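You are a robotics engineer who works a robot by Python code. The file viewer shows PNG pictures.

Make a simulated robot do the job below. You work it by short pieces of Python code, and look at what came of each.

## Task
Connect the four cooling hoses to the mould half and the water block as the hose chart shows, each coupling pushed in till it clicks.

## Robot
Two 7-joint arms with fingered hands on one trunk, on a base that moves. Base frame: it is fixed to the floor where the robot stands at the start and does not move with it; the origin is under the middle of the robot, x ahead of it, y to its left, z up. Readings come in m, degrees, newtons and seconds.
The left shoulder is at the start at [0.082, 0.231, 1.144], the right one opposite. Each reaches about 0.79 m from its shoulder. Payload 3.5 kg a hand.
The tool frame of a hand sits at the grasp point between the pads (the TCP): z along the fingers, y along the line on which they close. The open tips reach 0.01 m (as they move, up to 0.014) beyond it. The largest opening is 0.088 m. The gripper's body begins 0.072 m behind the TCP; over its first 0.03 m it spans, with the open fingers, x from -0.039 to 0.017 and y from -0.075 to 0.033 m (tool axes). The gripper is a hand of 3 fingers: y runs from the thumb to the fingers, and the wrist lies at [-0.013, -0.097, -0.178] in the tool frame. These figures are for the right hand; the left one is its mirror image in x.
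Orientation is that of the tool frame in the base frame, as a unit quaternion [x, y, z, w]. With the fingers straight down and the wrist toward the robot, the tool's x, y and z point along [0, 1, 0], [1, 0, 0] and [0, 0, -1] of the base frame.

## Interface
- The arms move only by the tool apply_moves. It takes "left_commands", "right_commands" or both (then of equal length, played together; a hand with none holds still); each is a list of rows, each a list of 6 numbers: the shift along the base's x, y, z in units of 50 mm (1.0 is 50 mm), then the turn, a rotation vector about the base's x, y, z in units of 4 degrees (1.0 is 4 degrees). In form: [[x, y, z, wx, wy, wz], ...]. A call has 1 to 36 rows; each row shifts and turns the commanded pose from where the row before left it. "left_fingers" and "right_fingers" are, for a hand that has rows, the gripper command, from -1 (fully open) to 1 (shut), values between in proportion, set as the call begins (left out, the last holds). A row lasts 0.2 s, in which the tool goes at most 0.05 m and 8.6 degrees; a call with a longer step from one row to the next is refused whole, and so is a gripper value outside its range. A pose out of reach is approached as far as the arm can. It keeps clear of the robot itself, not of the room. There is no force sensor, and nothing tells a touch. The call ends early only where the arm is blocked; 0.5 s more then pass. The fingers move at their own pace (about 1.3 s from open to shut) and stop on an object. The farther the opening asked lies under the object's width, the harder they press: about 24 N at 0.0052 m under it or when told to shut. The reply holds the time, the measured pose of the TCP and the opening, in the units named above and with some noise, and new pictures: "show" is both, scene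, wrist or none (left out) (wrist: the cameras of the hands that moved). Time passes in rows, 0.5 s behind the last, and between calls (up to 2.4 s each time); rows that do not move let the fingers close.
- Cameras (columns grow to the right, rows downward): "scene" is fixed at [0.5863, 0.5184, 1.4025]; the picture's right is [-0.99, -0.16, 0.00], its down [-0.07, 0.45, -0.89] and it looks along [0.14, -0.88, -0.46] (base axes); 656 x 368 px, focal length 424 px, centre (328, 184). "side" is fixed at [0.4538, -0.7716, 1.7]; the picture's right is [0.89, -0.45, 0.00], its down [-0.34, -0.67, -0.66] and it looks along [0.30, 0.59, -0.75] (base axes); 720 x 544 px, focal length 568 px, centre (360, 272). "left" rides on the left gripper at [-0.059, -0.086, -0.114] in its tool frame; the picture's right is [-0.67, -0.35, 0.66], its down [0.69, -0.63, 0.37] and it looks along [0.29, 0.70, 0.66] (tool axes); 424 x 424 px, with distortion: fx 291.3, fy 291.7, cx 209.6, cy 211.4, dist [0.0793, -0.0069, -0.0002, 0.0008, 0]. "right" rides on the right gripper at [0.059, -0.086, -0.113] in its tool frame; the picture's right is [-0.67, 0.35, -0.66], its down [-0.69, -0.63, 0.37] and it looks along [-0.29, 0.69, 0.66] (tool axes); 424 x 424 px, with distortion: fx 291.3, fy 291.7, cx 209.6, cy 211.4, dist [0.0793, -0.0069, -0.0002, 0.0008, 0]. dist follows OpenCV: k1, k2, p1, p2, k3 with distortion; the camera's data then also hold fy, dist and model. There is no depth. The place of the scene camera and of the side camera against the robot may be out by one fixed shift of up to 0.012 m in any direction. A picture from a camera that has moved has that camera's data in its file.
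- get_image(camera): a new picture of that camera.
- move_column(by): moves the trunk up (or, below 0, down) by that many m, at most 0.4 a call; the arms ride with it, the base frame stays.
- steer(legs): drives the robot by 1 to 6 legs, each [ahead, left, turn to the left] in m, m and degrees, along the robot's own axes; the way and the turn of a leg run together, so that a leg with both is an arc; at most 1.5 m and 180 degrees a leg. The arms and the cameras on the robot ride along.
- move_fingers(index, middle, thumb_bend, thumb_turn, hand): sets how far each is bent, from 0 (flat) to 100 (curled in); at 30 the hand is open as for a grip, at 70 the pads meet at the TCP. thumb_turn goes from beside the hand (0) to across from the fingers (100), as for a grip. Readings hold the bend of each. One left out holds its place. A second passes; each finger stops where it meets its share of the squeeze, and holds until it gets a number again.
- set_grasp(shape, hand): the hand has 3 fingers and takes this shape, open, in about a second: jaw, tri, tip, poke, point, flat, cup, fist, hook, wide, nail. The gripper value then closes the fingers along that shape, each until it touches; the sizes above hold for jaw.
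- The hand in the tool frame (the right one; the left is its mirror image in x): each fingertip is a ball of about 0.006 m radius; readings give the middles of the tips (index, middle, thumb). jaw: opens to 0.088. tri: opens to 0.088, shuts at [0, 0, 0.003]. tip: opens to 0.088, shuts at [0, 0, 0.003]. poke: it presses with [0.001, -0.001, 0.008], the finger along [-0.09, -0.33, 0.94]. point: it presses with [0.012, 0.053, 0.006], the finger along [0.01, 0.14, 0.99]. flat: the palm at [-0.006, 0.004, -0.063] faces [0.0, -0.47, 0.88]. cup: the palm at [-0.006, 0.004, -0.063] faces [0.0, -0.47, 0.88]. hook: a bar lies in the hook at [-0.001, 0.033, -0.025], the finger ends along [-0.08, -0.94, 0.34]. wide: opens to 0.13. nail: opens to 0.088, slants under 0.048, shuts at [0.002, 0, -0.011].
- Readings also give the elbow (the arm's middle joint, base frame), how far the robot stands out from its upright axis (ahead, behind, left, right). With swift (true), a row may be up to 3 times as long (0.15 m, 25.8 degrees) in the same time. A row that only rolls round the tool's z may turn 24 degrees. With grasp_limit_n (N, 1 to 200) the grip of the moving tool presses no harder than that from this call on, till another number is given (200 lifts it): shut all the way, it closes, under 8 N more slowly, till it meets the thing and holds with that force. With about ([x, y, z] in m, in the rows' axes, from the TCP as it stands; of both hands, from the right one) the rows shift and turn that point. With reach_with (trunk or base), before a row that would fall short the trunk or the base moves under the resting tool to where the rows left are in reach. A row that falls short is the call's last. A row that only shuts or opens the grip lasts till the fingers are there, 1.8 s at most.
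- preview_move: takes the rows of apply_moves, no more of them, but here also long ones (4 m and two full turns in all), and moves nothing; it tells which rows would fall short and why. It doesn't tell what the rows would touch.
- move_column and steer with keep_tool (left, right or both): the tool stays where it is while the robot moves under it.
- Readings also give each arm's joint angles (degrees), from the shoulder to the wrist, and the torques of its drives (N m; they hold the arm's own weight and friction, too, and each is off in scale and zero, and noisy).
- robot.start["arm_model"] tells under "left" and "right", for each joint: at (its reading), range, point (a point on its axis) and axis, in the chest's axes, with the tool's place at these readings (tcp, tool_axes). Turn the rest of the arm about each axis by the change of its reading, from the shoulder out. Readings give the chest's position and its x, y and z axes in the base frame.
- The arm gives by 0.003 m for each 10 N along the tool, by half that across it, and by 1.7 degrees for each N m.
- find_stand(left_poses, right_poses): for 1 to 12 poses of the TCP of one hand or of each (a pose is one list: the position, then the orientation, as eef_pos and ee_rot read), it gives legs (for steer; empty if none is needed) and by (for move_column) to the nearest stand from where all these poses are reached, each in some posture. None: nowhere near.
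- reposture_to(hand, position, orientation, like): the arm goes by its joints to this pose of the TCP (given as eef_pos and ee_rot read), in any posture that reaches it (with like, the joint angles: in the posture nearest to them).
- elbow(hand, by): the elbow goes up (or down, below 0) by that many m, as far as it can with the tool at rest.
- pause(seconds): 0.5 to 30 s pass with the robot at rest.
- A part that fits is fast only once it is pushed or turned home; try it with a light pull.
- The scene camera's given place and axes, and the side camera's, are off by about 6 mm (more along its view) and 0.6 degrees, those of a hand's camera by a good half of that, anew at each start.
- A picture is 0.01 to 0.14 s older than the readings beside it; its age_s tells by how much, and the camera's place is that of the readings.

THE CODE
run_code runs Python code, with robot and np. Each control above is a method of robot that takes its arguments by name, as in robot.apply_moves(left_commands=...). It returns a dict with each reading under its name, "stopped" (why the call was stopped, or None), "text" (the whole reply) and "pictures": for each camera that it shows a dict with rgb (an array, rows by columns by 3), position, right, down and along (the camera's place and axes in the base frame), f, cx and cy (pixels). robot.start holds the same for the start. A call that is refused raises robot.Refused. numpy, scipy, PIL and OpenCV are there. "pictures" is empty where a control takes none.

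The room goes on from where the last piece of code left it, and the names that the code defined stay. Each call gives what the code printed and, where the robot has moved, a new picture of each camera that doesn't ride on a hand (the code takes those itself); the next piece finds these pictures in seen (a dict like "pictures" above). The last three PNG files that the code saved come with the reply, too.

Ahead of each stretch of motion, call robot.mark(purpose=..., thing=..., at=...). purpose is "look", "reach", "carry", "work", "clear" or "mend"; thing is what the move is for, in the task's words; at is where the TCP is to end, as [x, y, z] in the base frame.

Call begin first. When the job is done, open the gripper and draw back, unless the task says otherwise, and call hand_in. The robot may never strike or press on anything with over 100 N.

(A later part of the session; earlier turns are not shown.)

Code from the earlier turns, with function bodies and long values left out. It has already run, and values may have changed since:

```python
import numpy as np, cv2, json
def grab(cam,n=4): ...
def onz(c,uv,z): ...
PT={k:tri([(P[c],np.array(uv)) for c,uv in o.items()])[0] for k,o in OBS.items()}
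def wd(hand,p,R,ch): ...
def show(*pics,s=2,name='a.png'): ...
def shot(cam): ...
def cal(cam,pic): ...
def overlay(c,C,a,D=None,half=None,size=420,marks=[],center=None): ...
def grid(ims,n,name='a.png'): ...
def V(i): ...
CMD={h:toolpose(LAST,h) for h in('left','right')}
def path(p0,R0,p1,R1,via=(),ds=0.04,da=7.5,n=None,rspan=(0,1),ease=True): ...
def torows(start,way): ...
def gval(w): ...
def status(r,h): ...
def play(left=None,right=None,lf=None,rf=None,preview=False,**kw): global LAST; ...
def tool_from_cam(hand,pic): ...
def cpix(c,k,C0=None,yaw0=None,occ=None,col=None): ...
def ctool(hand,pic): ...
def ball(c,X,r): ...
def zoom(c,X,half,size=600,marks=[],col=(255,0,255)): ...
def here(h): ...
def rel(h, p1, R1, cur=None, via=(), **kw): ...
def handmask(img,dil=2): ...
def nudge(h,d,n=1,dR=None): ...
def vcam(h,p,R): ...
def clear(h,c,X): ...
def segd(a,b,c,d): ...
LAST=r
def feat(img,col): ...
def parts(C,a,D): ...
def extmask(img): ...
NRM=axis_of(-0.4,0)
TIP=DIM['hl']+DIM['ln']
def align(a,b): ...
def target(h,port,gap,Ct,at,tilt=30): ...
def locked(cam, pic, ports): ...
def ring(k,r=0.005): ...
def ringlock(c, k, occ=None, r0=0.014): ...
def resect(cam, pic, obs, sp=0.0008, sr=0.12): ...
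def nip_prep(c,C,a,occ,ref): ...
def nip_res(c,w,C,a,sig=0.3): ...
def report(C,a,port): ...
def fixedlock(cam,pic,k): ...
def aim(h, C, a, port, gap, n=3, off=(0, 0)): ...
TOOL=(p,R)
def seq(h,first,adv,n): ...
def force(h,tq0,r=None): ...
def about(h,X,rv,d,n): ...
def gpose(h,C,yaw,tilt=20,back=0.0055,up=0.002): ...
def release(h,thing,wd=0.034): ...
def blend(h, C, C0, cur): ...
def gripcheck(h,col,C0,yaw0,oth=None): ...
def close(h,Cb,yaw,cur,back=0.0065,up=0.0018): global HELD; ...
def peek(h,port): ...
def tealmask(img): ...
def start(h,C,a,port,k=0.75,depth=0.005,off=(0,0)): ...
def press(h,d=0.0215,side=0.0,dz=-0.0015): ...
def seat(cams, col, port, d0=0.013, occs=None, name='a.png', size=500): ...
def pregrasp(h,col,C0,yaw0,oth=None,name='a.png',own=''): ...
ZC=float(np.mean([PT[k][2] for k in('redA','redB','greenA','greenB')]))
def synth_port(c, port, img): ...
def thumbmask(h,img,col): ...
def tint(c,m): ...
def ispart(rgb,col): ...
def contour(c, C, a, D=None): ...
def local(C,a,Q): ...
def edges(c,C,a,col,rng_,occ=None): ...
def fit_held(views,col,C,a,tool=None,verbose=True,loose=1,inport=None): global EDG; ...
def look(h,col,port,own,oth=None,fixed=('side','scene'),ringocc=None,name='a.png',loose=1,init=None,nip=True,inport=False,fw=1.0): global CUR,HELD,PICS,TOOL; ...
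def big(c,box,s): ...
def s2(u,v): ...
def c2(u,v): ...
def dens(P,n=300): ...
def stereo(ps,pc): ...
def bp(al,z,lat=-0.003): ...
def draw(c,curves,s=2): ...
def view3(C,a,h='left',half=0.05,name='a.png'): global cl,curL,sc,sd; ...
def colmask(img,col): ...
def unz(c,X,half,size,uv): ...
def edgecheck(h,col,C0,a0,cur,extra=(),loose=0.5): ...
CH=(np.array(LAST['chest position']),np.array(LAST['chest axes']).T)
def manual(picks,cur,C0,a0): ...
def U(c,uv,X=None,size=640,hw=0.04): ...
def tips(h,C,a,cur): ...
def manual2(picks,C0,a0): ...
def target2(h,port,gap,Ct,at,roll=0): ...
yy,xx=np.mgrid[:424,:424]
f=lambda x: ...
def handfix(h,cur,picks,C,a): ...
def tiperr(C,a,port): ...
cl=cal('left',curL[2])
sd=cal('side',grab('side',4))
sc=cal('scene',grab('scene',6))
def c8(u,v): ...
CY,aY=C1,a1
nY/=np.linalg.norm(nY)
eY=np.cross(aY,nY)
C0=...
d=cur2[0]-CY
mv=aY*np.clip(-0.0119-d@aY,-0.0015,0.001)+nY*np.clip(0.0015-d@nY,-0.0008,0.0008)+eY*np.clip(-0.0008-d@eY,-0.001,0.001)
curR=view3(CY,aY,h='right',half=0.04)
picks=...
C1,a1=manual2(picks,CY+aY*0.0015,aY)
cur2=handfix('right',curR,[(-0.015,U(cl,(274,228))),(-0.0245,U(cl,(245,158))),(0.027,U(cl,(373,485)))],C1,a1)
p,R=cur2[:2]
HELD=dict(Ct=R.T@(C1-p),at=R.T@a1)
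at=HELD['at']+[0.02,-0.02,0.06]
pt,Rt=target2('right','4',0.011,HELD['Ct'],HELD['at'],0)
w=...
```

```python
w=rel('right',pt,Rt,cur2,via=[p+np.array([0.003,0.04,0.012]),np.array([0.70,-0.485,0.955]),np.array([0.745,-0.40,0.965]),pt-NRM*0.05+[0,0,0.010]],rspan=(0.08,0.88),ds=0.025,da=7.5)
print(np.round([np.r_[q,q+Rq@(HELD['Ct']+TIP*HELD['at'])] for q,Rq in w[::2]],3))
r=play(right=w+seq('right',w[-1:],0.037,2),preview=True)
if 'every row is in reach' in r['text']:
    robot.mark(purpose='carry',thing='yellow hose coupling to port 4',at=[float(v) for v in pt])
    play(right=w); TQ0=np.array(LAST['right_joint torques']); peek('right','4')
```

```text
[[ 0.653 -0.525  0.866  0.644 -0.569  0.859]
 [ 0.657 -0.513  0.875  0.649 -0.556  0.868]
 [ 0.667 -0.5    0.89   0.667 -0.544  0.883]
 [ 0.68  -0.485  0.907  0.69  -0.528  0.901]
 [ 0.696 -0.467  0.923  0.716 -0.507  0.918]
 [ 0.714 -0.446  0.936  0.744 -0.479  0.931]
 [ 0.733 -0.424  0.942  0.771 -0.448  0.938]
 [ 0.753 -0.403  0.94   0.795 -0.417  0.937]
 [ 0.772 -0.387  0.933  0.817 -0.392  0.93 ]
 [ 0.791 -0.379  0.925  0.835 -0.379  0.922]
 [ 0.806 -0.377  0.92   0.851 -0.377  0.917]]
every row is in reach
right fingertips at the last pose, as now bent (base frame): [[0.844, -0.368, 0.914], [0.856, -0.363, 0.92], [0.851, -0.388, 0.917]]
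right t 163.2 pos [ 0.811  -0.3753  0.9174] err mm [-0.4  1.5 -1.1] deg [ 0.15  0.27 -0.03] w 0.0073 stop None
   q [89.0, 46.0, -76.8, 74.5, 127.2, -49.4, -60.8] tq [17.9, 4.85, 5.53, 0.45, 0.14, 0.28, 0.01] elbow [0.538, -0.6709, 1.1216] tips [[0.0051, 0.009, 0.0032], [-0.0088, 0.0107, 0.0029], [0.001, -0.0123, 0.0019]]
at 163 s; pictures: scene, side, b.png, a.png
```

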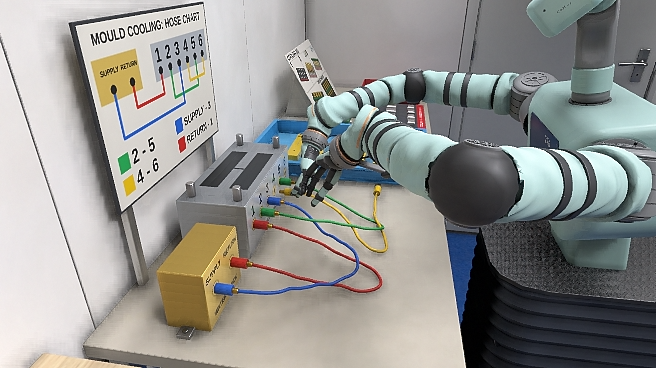

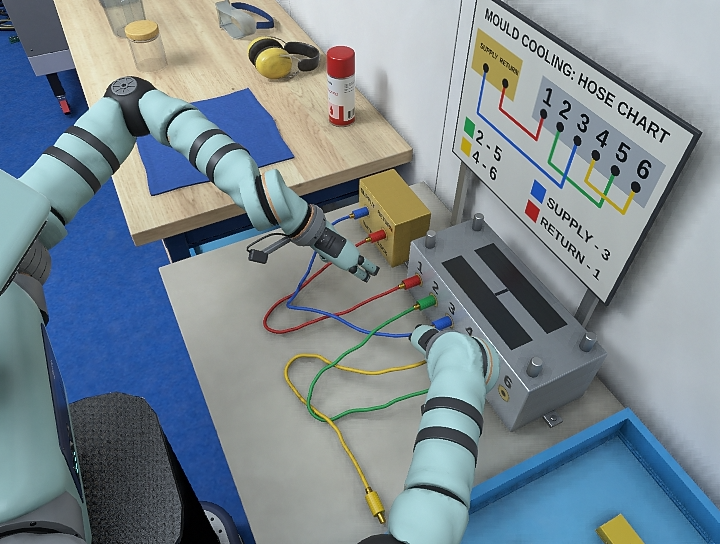

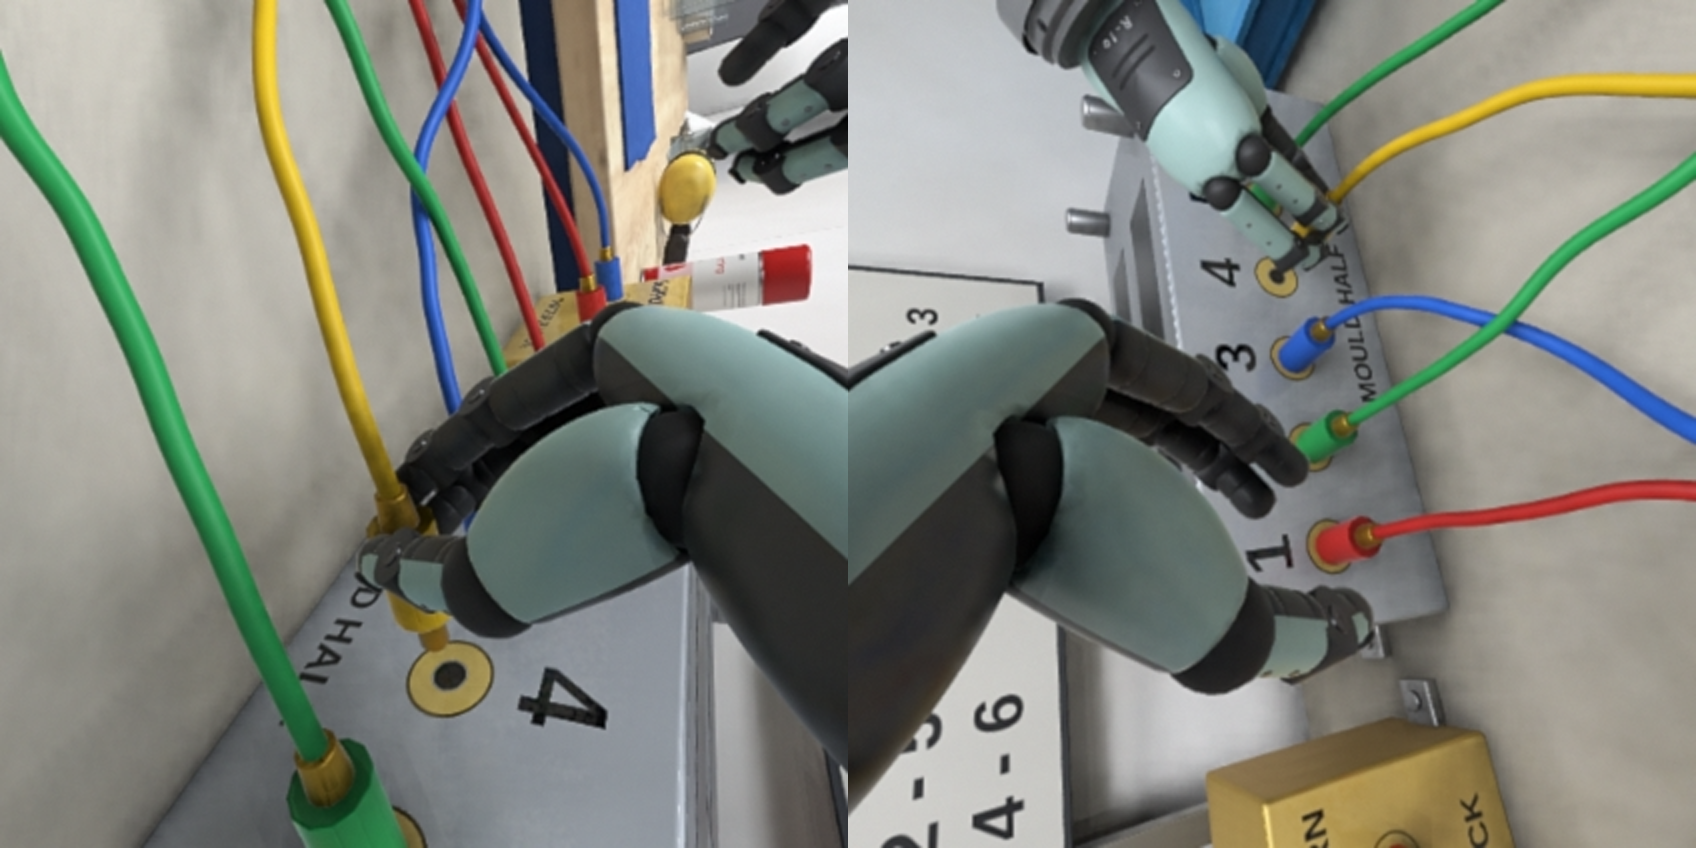

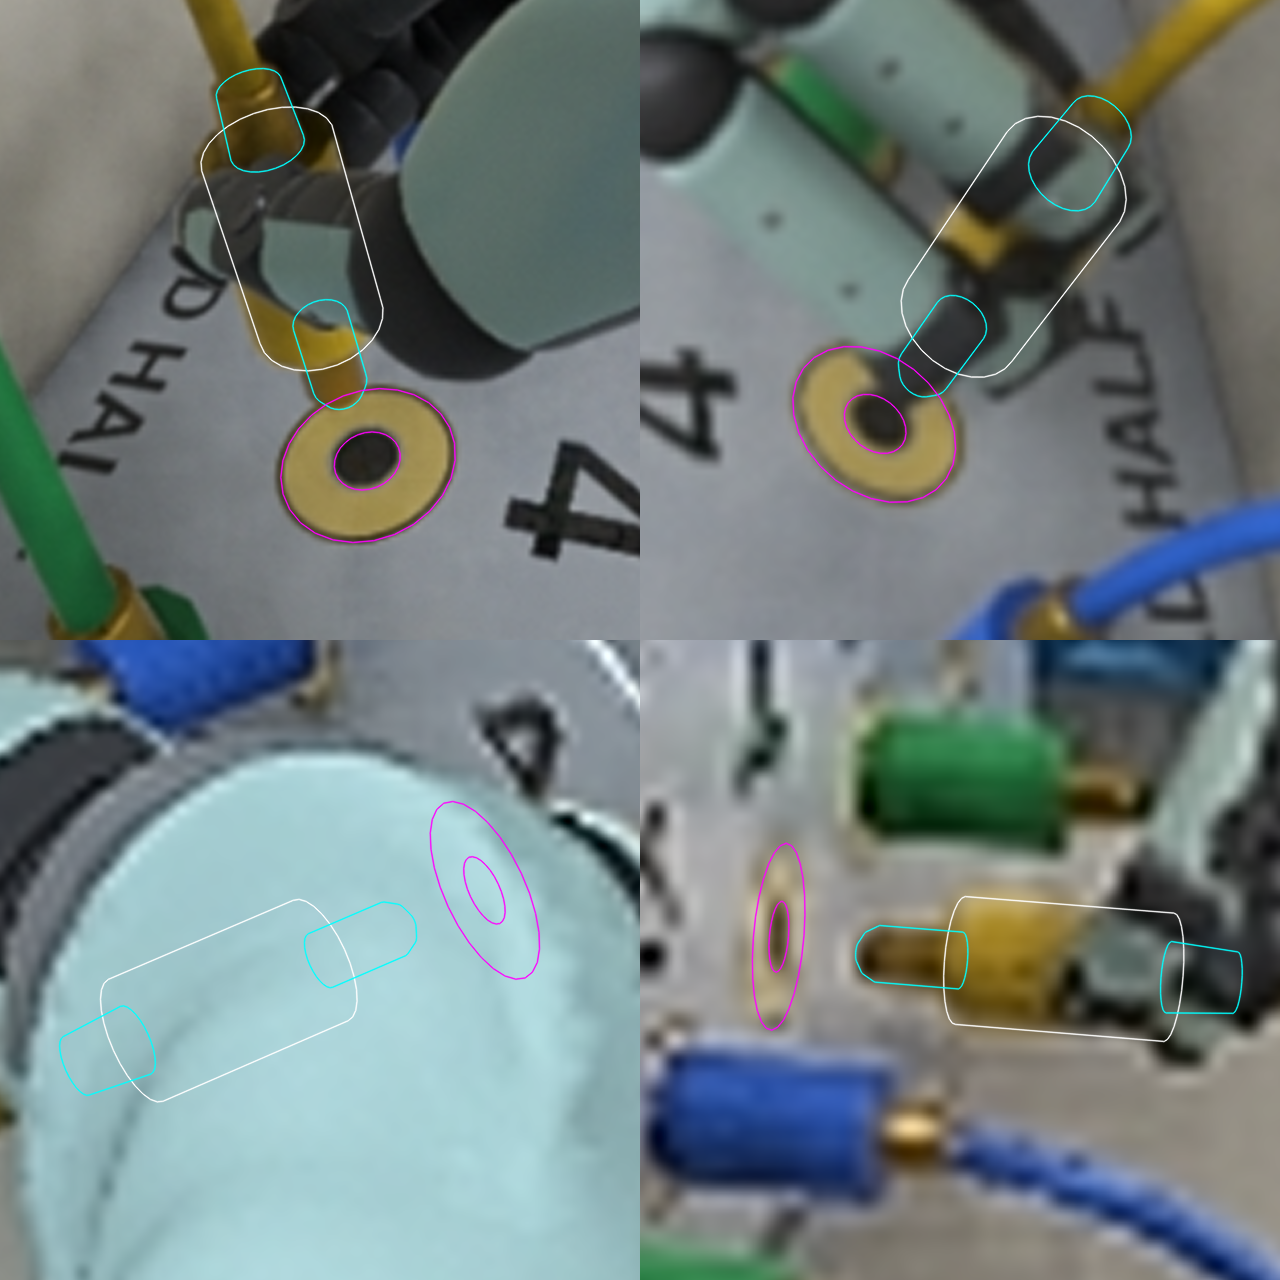

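```python
C,a=look('right','yellow','4','4',None,fixed=('scene',))
```

```text
right resect [ 0.21  0.34 -0.15] [-0.03  0.02 -0.01] res px [0.01 0.01]
shifts px [ 0.07  0.01 -0.11  0.44] sd [0.35 0.35 0.31 0.34 0.24] edges [122]
nipple tip from port 4: ahead -12.4 left -0.5 up -0.9 mm; yaw -0.3 pitch -0.6
in tool [-11.4  -2.9   8.3] was [-12.  -2.   9.] axis [-0.876 -0.175  0.449] was [-0.88  -0.172  0.443]
at 163 s; pictures: a.png
```

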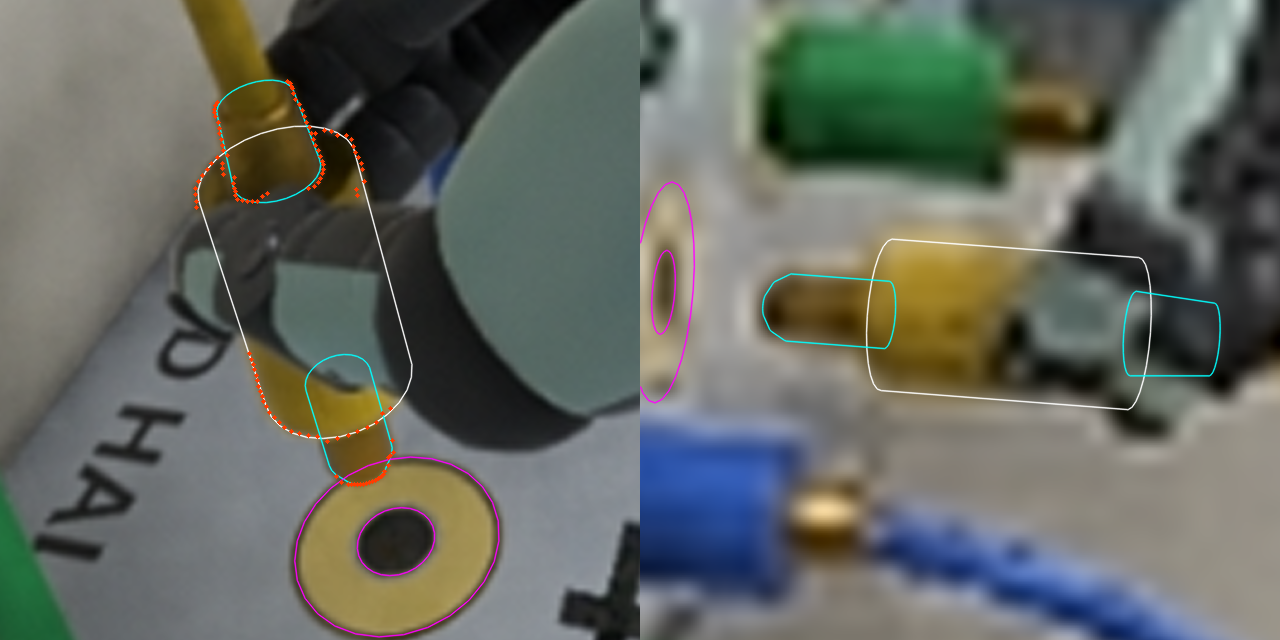

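```python
w=aim('right',C,a,'4',0.003,n=2)
robot.mark(purpose='work',thing='push yellow hose coupling into port 4 till it clicks',at=[float(v) for v in TOOL[0]+NRM*0.027])
play(right=w); TQ0=np.array(LAST['right_joint torques'])
C,a=look('right','yellow','4','',None,fixed=('scene',),ringocc=(yy<326),name='b.png')
e,g=tiperr(C,a,'4'); print(e,g)
if np.linalg.norm(e)<0.0016 and len(EDG[0]['Q'])>60 and -0.005<g<-0.001:
    pc,Rc=CMD['right']; w=[(pc+NRM*d-e,Rc) for d in(0.0015,0.005,0.006-g)]
    play(right=w); F=force('right',TQ0)
    if F[0]<6:
        press('right',0.0185,side=-0.001,dz=-0.003)
        C,a=look('right','yellow','4','',None,fixed=('scene',),nip=False,inport=True,init=(PT['4']-NRM*0.0165,NRM),ringocc=(yy<312))
```

```text
right t 163.9 pos [ 0.8219 -0.3755  0.918 ] err mm [ 1.1  1.1 -0.9] deg [-0.28  0.04 -0.24] w 0.007 stop None
   q [89.0, 44.7, -76.1, 71.7, 127.5, -50.5, -62.4] tq [17.92, 4.66, 5.48, 0.8, 0.13, 0.3, 0.0] elbow [0.5419, -0.665, 1.1177] tips [[0.005, 0.0088, 0.0041], [-0.0088, 0.0113, 0.0044], [0.001, -0.0123, 0.0019]]
ring 4 32 [-0.9  -1.11 13.14]
right resect [ 1.09 -0.38  0.11] [ 0.03  0.06 -0.02] res px [ 0.03 -0.01]
shifts px [ 0.06 -0.03 -0.4   0.54] sd [0.43 0.4  0.33 0.34 0.25] edges [138]
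nipple tip from port 4: ahead -2.5 left -1.8 up 0.6 mm; yaw -1.0 pitch 0.8
in tool [-11.8  -1.8   7.9] was [-11.4  -2.9   8.3] axis [-0.879 -0.189  0.438] was [-0.876 -0.175  0.449]
[-1.22667651e-05 -1.75705612e-03  6.03509989e-04] -0.0024706066754977664
at 164 s; pictures: scene, side, b.png
```

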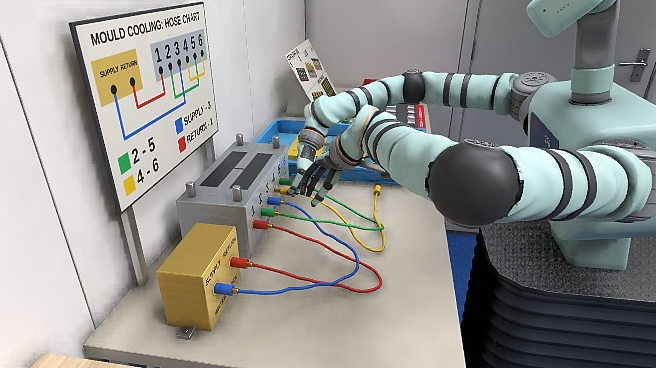

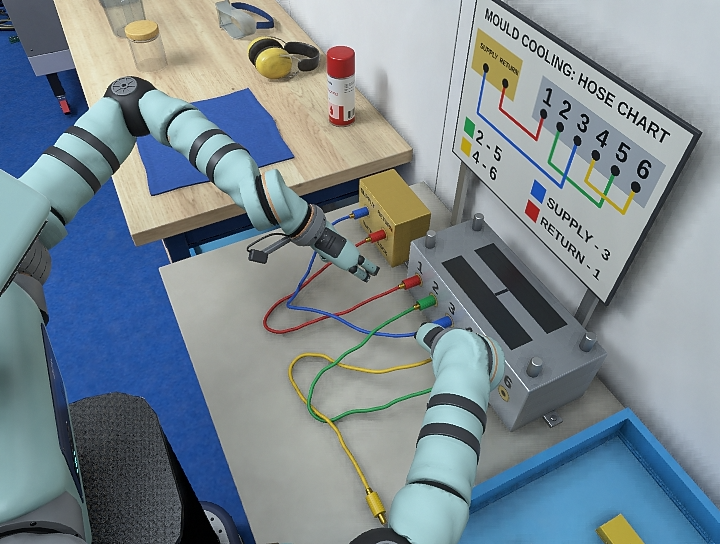

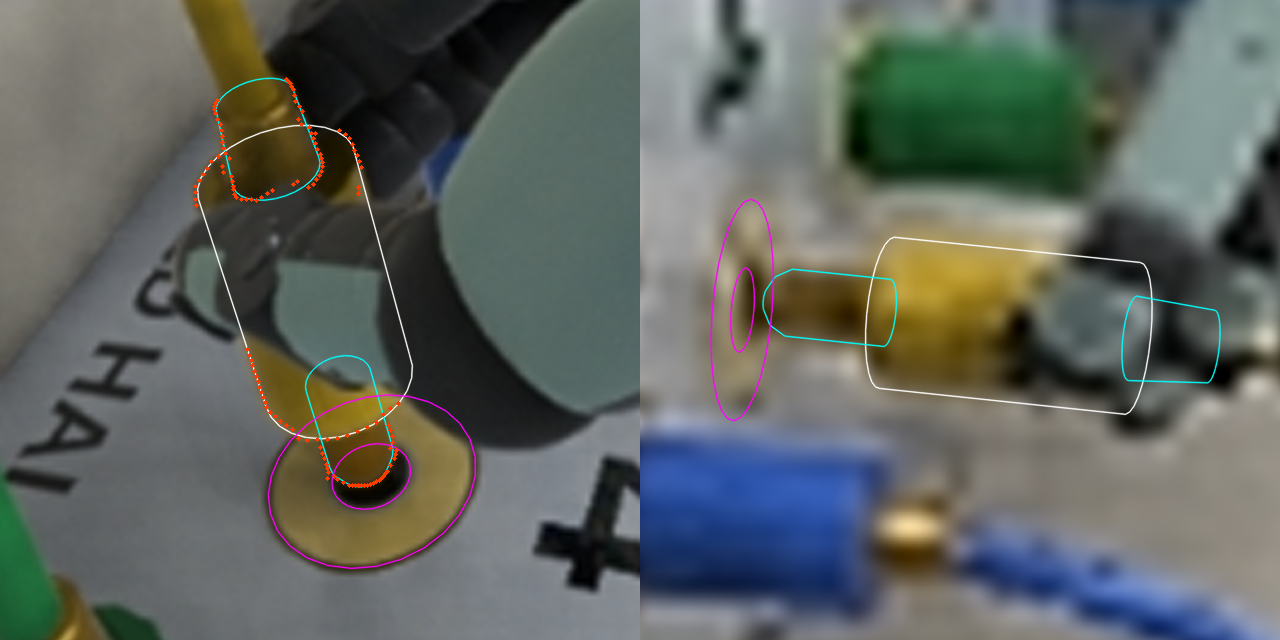

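```python
e=np.array([0,-0.0011,-0.0001]); g=-0.002
pc,Rc=CMD['right']; w=[(pc+NRM*d-e,Rc) for d in(0.0005,0.004,0.006-g)]
play(right=w); F=force('right',TQ0)
if F[0]<6:
    press('right',0.0185,side=-0.0007,dz=-0.003)
    C,a=look('right','yellow','4','',None,fixed=('scene',),nip=False,inport=True,init=(PT['4']-NRM*0.0165,NRM),ringocc=(yy<312))
else: show(shot('right'),name='a.png')
```

```text
right t 164.8 pos [ 0.8283 -0.3755  0.9187] err mm [-0.5  0.1 -0.3] deg [-0.16  0.05 -0.21] w 0.0069 stop None
   q [89.1, 43.2, -76.1, 68.5, 129.2, -51.4, -64.3] tq [18.02, 5.25, 6.05, -0.71, -0.17, 0.54, -0.15] elbow [0.5446, -0.6576, 1.1191] tips [[0.005, 0.0088, 0.0041], [-0.0088, 0.0113, 0.0044], [0.001, -0.0123, 0.0019]]
force by hand [ 3.6 -0.5  0.1] res [ 0.4   0.53 -0.27  0.29 -0.11  0.07  0.03]
right t 166.4 pos [ 0.8405 -0.3766  0.9174] err mm [-6.8 -0.2  1.4] deg [-0.23  0.15  0.01] w 0.0071 stop None
   q [88.7, 39.6, -74.1, 61.1, 131.7, -55.1, -67.8] tq [20.24, 7.62, 7.18, -4.78, -1.42, 2.02, -0.65] elbow [0.5501, -0.6406, 1.1113] tips [[0.0044, 0.0094, 0.0044], [-0.0079, 0.0108, 0.0038], [0.0026, -0.0117, 0.0021]]
force by hand [18.7  0.2 -1. ] res [ 0.02  1.06 -0.34  0.56 -0.2   0.14  0.08]
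ring 4 19 [-0.38 -0.18 13.16]
right resect [ 0.26 -0.19  0.06] [ 0.01  0.02 -0.01] res px [ 0.01 -0.01]
shifts px [0.1  0.15 0.2  0.07] sd [0.4  0.37 0.28 0.41 0.33] edges [115]
nipple tip from port 4: ahead 12.2 left -0.3 up -0.2 mm; yaw 2.4 pitch -2.9
in tool [-8.1 -2.9  6.9] was [-11.8  -1.8   7.9] axis [-0.855 -0.134  0.5  ] was [-0.879 -0.189  0.438]
at 166 s; pictures: scene, side, a.png
```

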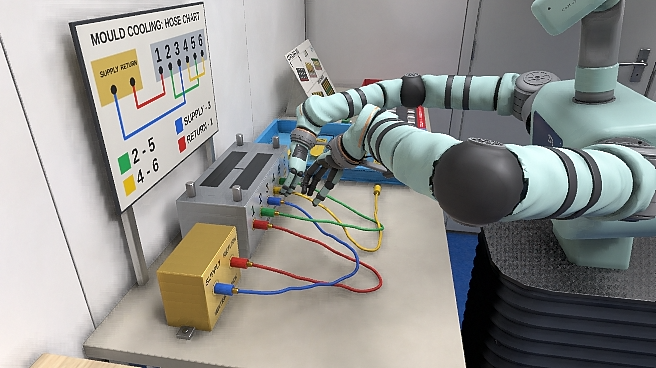

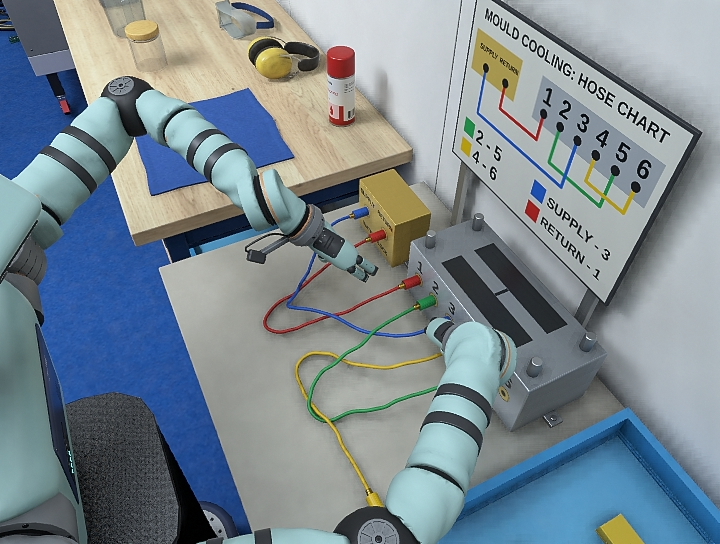

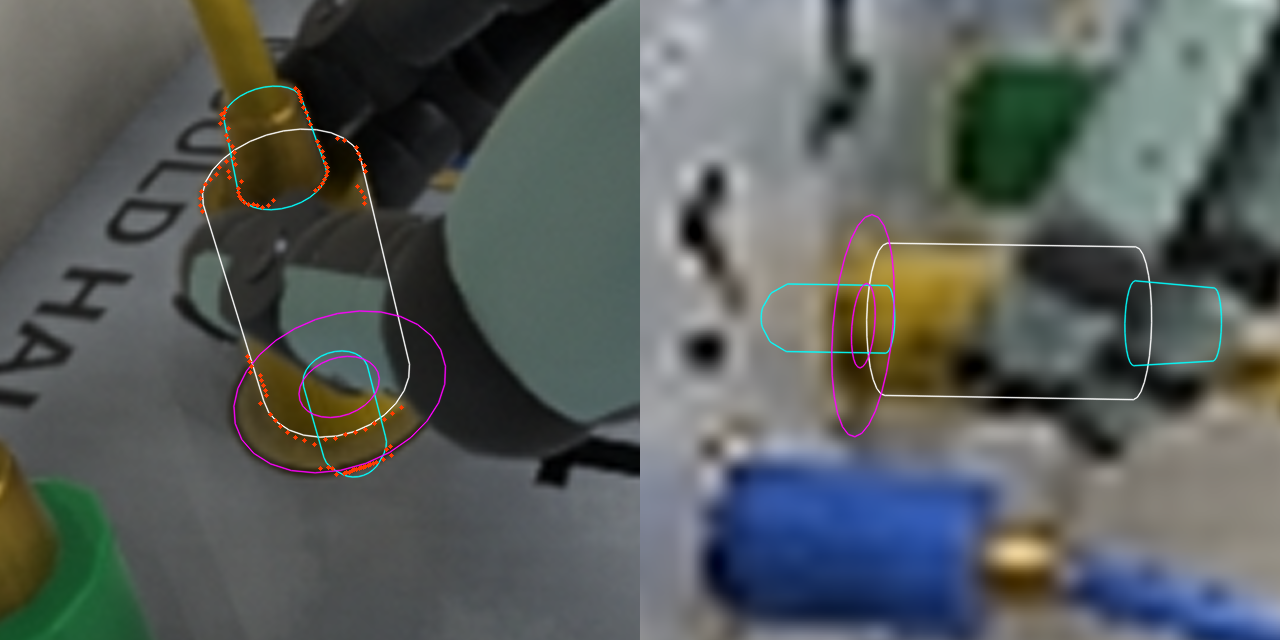

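```python
if 'contour0' not in globals(): contour0=contour
NONIP=False
def contour(c,C,a):
    out=list(contour0(c,C,a))
    if NONIP: out=[o for o in out if not(o[0]!='s' and ((local(C,a,np.array([o[1]]))[0]-C)@a)>0)]
    return out
NONIP=True
C,a=look('right','yellow','4','',None,fixed=('scene',),nip=False,inport=True,init=(PT['4']-NRM*0.0160,NRM),ringocc=(yy<312))
X=PT['4']-NRM*0.008; c=PICS[0]; sc=fixedlock('scene',grab('scene',6),'4')
grid([zoom(x,X,0.022*x['f']/np.linalg.norm(X-x['position']),640,marks=m) for m in([],[ring('4',0.009)]) for x in(c,sc)],2,'b.png')
```

```text
ring 4 19 [-0.38 -0.18 13.16]
right resect [ 0.25 -0.19  0.06] [ 0.01  0.02 -0.01] res px [ 0.01 -0.01]
shifts px [0.13 0.16 0.4  0.03] sd [0.41 0.36 0.29 0.56 0.42] edges [102]
nipple tip from port 4: ahead 13.7 left -0.6 up 0.4 mm; yaw -0.6 pitch -0.4
in tool [-9.2 -1.9  8.2] was [-8.1 -2.9  6.9] axis [-0.869 -0.186  0.458] was [-0.855 -0.134  0.5  ]
at 166 s; pictures: a.png, b.png
```

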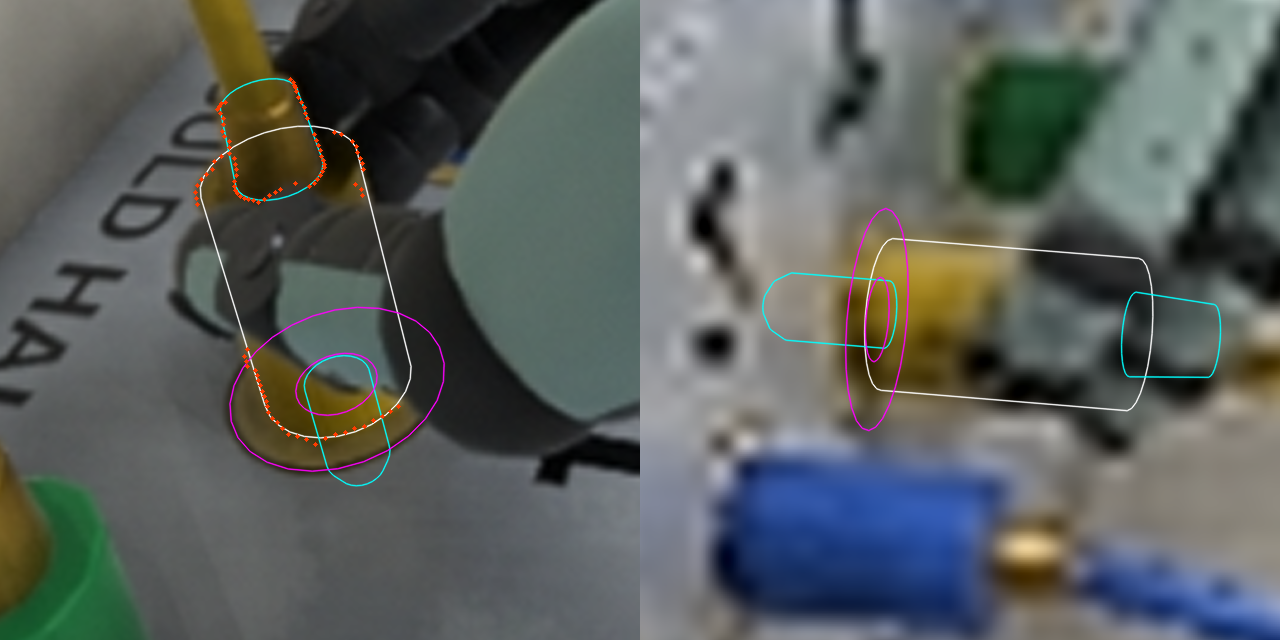

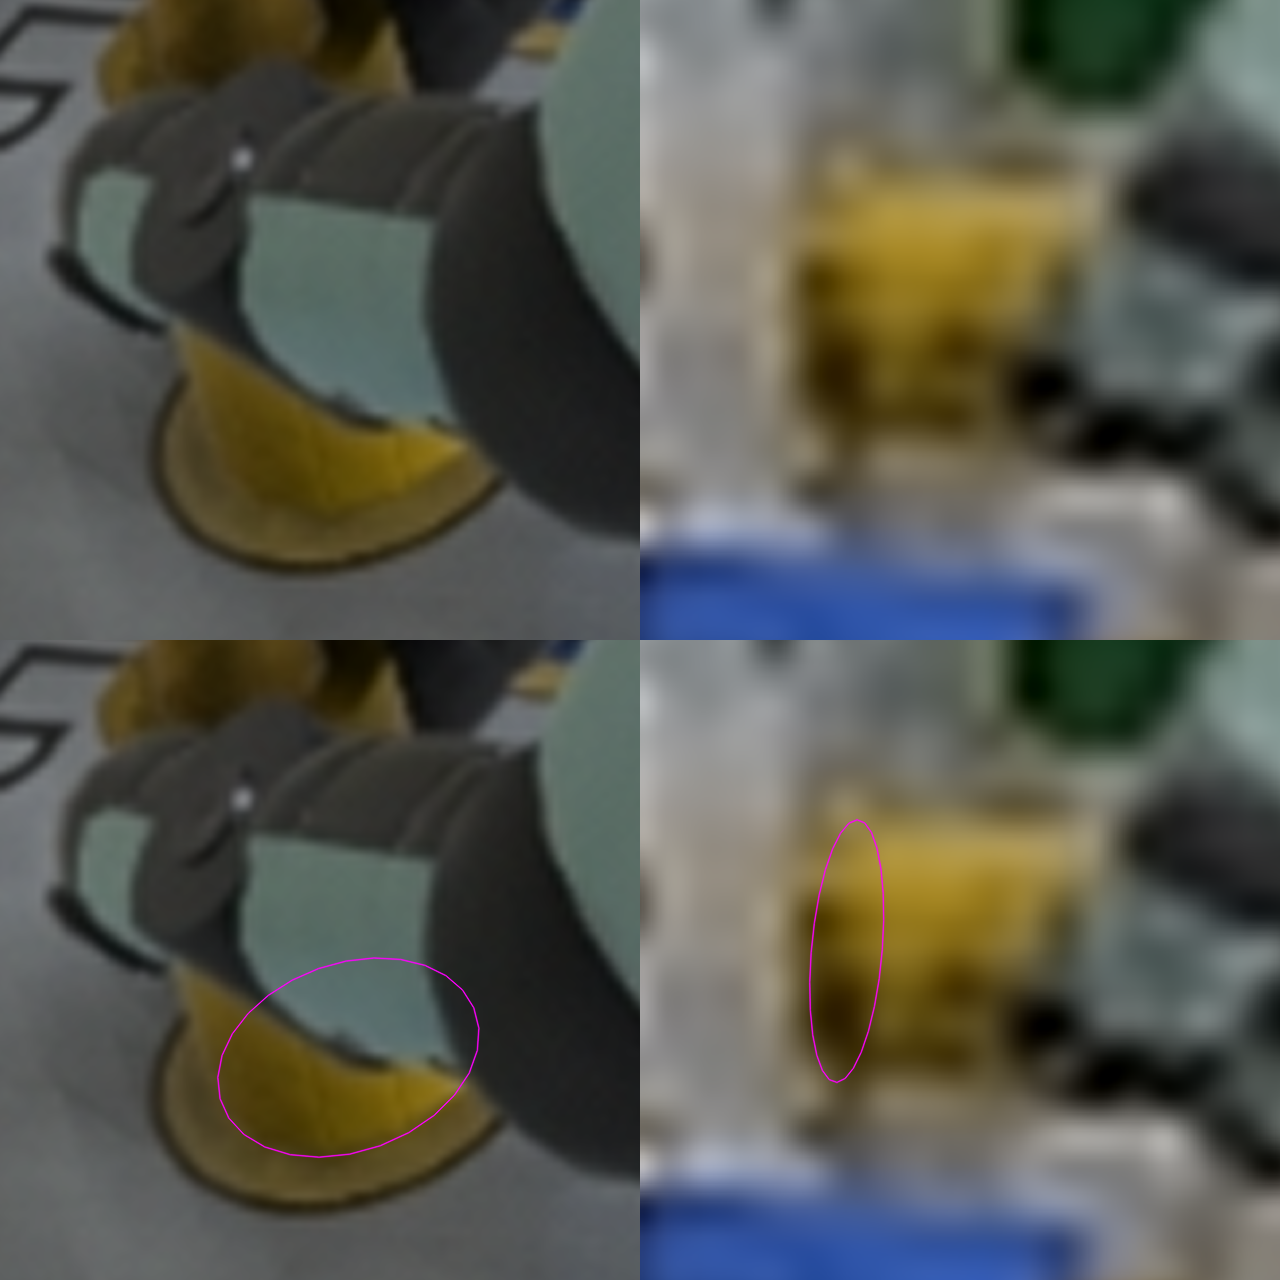

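```python
force('right',TQ0)
sd=cal('side',grab('side',3)); sc=cal('scene',grab('scene',4))
p,R,pic=here('right'); cr=cal('right',pic); clf=cal('left',grab('left',3))
grid([zoom(c,PT['4']-0.012*NRM,0.04*c['f']/np.linalg.norm(PT['4']-c['position']),640,marks=[ring('4',0.009)]) for c in (cr,clf,sd,sc)],2)
show(sd,s=2,name='b.png')
```

```text
force by hand [18.7  0.2 -1. ] res [ 0.02  1.06 -0.34  0.56 -0.2   0.14  0.08]
at 166 s; pictures: a.png, b.png
```

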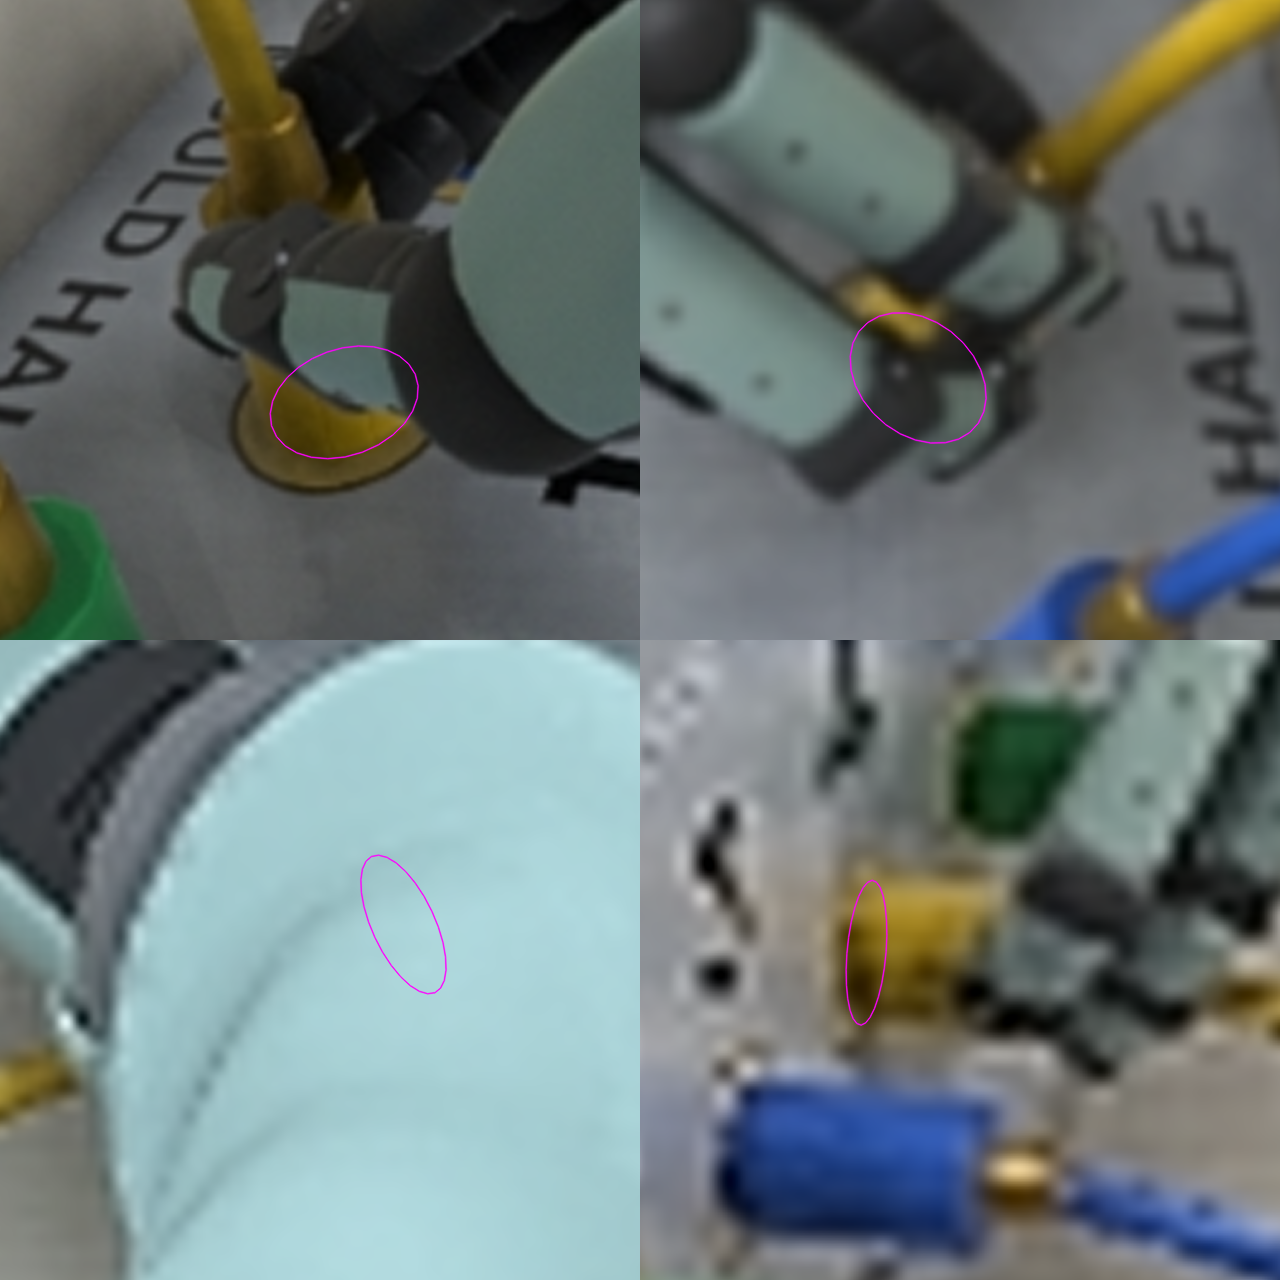

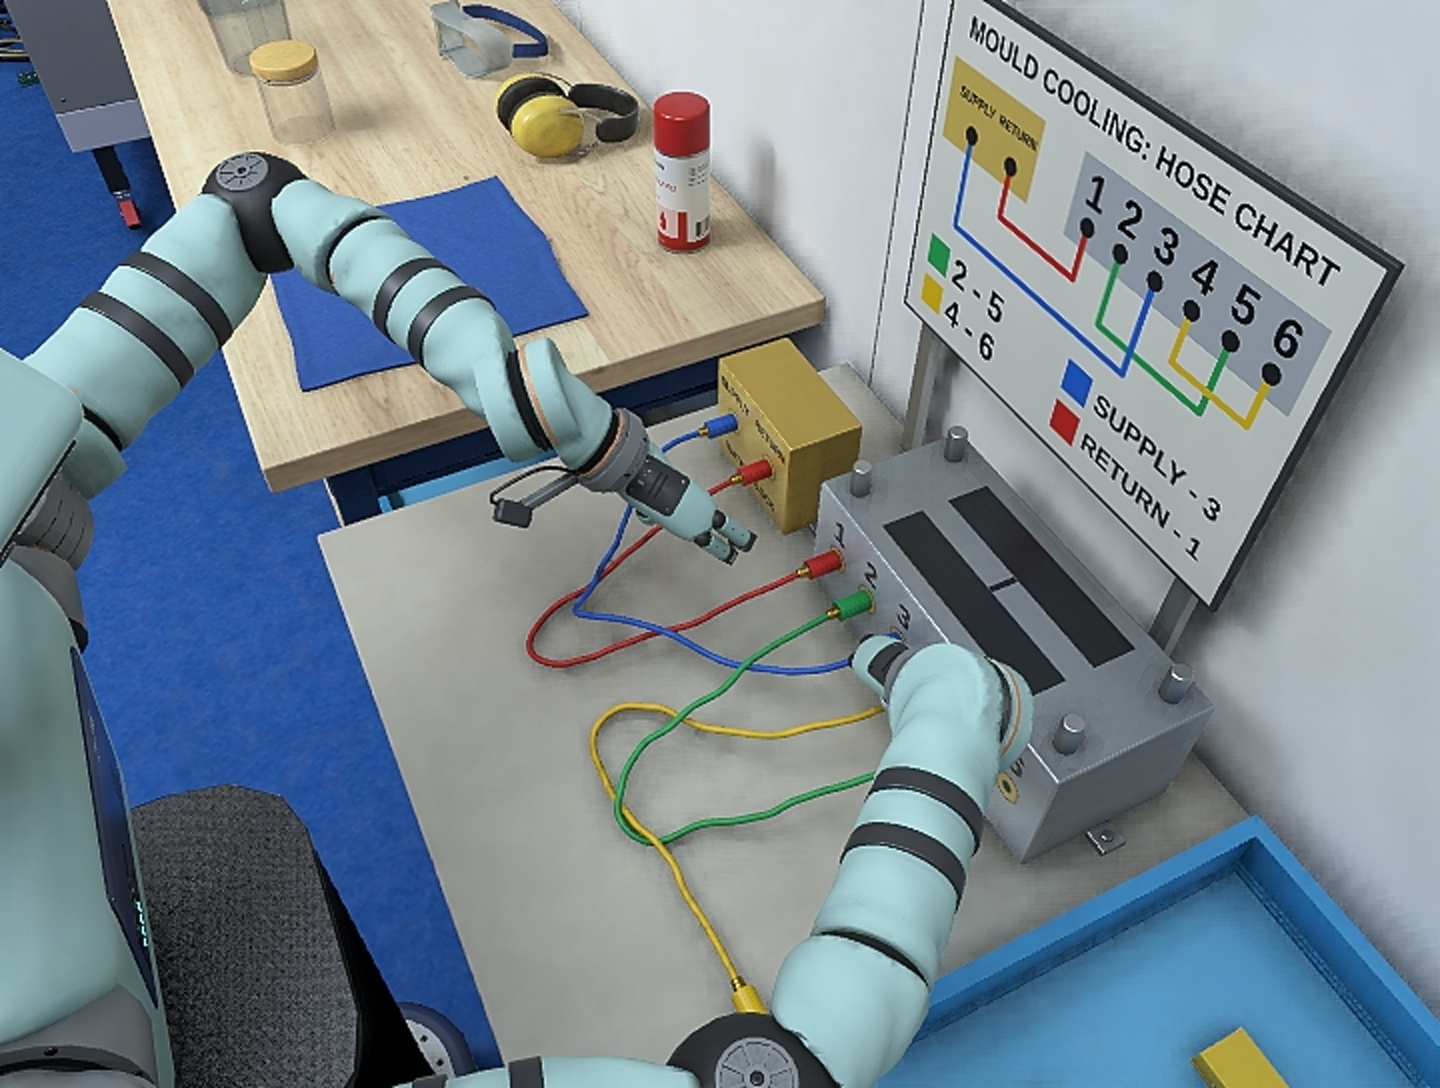

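```python
robot.mark(purpose='work',thing='yellow hose coupling in port 4: light pull check',at=[float(v) for v in CMD['right'][0]-NRM*0.011])
play(right=nudge('right',-NRM*0.011+[0,0.0007,0.0017],3)); force('right',TQ0)
sc=cal('scene',grab('scene',4))
p,R,pic=here('right'); cr=cal('right',pic); clf=cal('left',grab('left',3))
grid([zoom(c,PT['4']-0.012*NRM,0.04*c['f']/np.linalg.norm(PT['4']-c['position']),640,marks=[ring('4',0.009)]) for c in (cr,sc)],2)
```

```text
right t 167.5 pos [ 0.8373 -0.3764  0.9167] err mm [ 1.  -0.8 -1. ] deg [-0.24 -0.07 -0.35] w 0.0069 stop None
   q [88.8, 41.5, -74.8, 65.1, 129.6, -52.9, -65.7] tq [16.27, 3.69, 4.32, 2.05, 0.51, -0.14, 0.09] elbow [0.5446, -0.6522, 1.1111] tips [[0.0044, 0.0094, 0.0044], [-0.0091, 0.0114, 0.0045], [0.0006, -0.0125, 0.0014]]
force by hand [-3.3  0.6 -2. ] res [ 0.1  -0.43  0.15 -0.13 -0.07 -0.02  0.03]
at 167 s; pictures: scene, side, a.png
```

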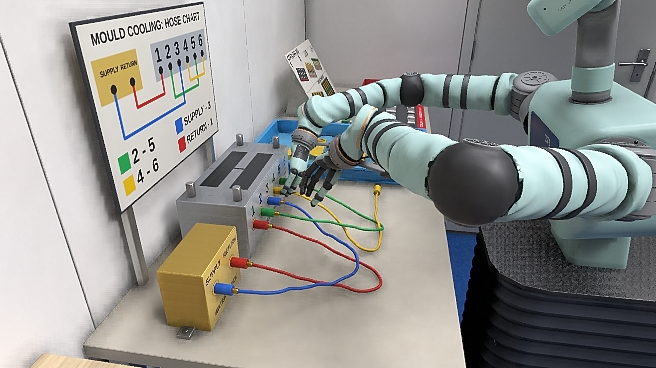

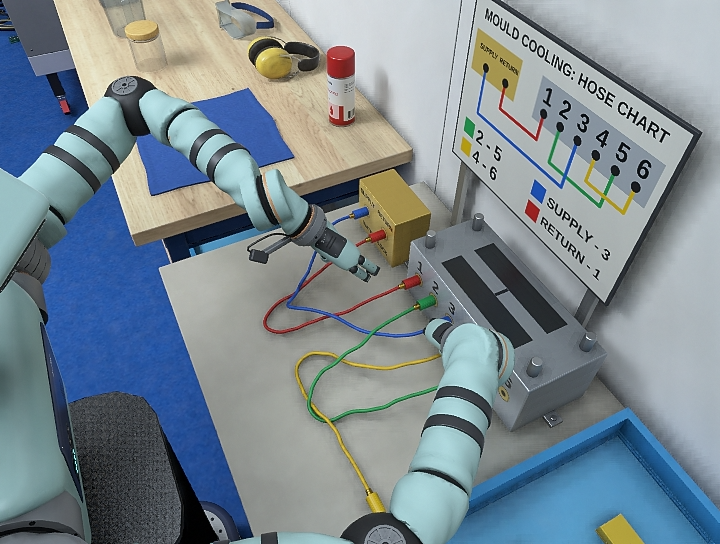

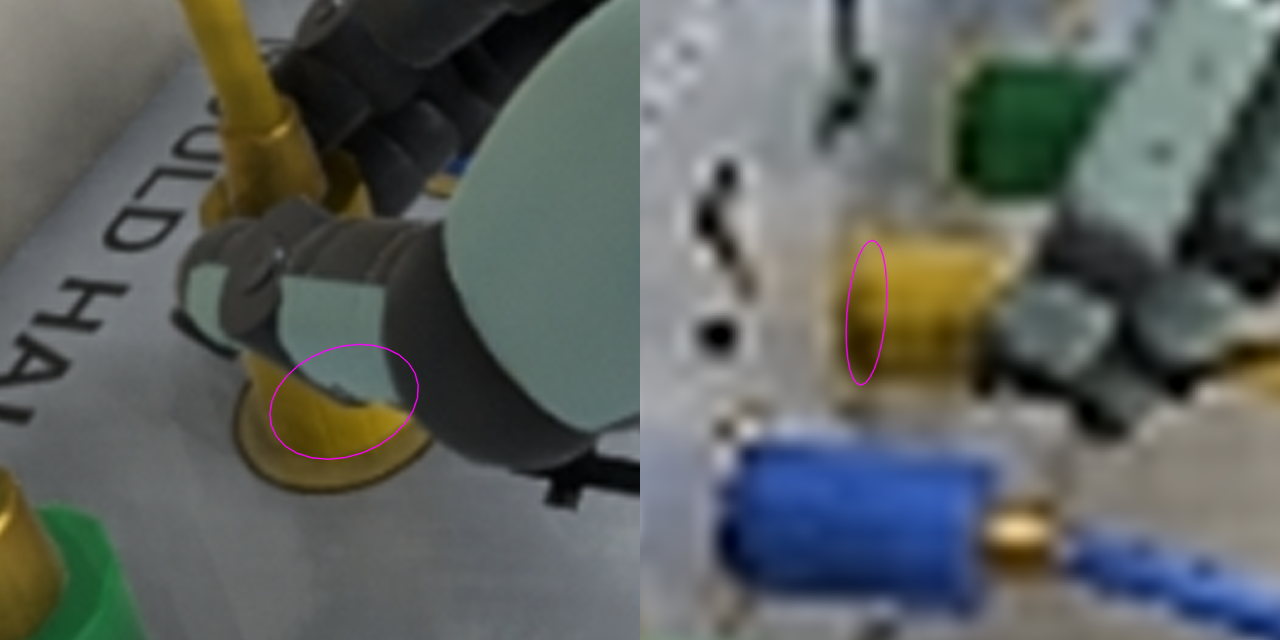

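```python
play(right=nudge('right',-NRM*0.002+[0,0,0.0005],1)); force('right',TQ0)
sc=cal('scene',grab('scene',6)); sd=cal('side',grab('side',4))
p,R,pic=here('right'); cr=cal('right',pic)
X=onz(sd,(375,503),ZC); print(X)
grid([zoom(c,PT['4']-0.012*NRM,0.04*c['f']/np.linalg.norm(PT['4']-c['position']),640,marks=[ring('4',0.009)]) for c in (cr,sc)]+[zoom(c,X,0.06*c['f']/np.linalg.norm(X-c['position']),640,marks=[X[None]]) for c in (sd,sc)],2)
```

```text
right t 167.9 pos [ 0.837  -0.3751  0.9178] err mm [ 2.7  0.5 -0.4] deg [-0.24 -0.07 -0.35] w 0.0069 stop None
   q [88.8, 41.9, -74.9, 66.0, 129.2, -52.5, -65.3] tq [15.86, 2.9, 3.8, 3.4, 1.04, -0.61, 0.32] elbow [0.5455, -0.6496, 1.1135] tips [[0.004, 0.009, 0.0038], [-0.0091, 0.0114, 0.0045], [0.0001, -0.0121, 0.0018]]
force by hand [-8.9  0.1 -1.3] res [-0.04 -0.54  0.32 -0.02 -0.09 -0.08 -0.03]
[ 0.62059576 -0.5224309   0.8602707 ]
at 168 s; pictures: scene, side, a.png
```

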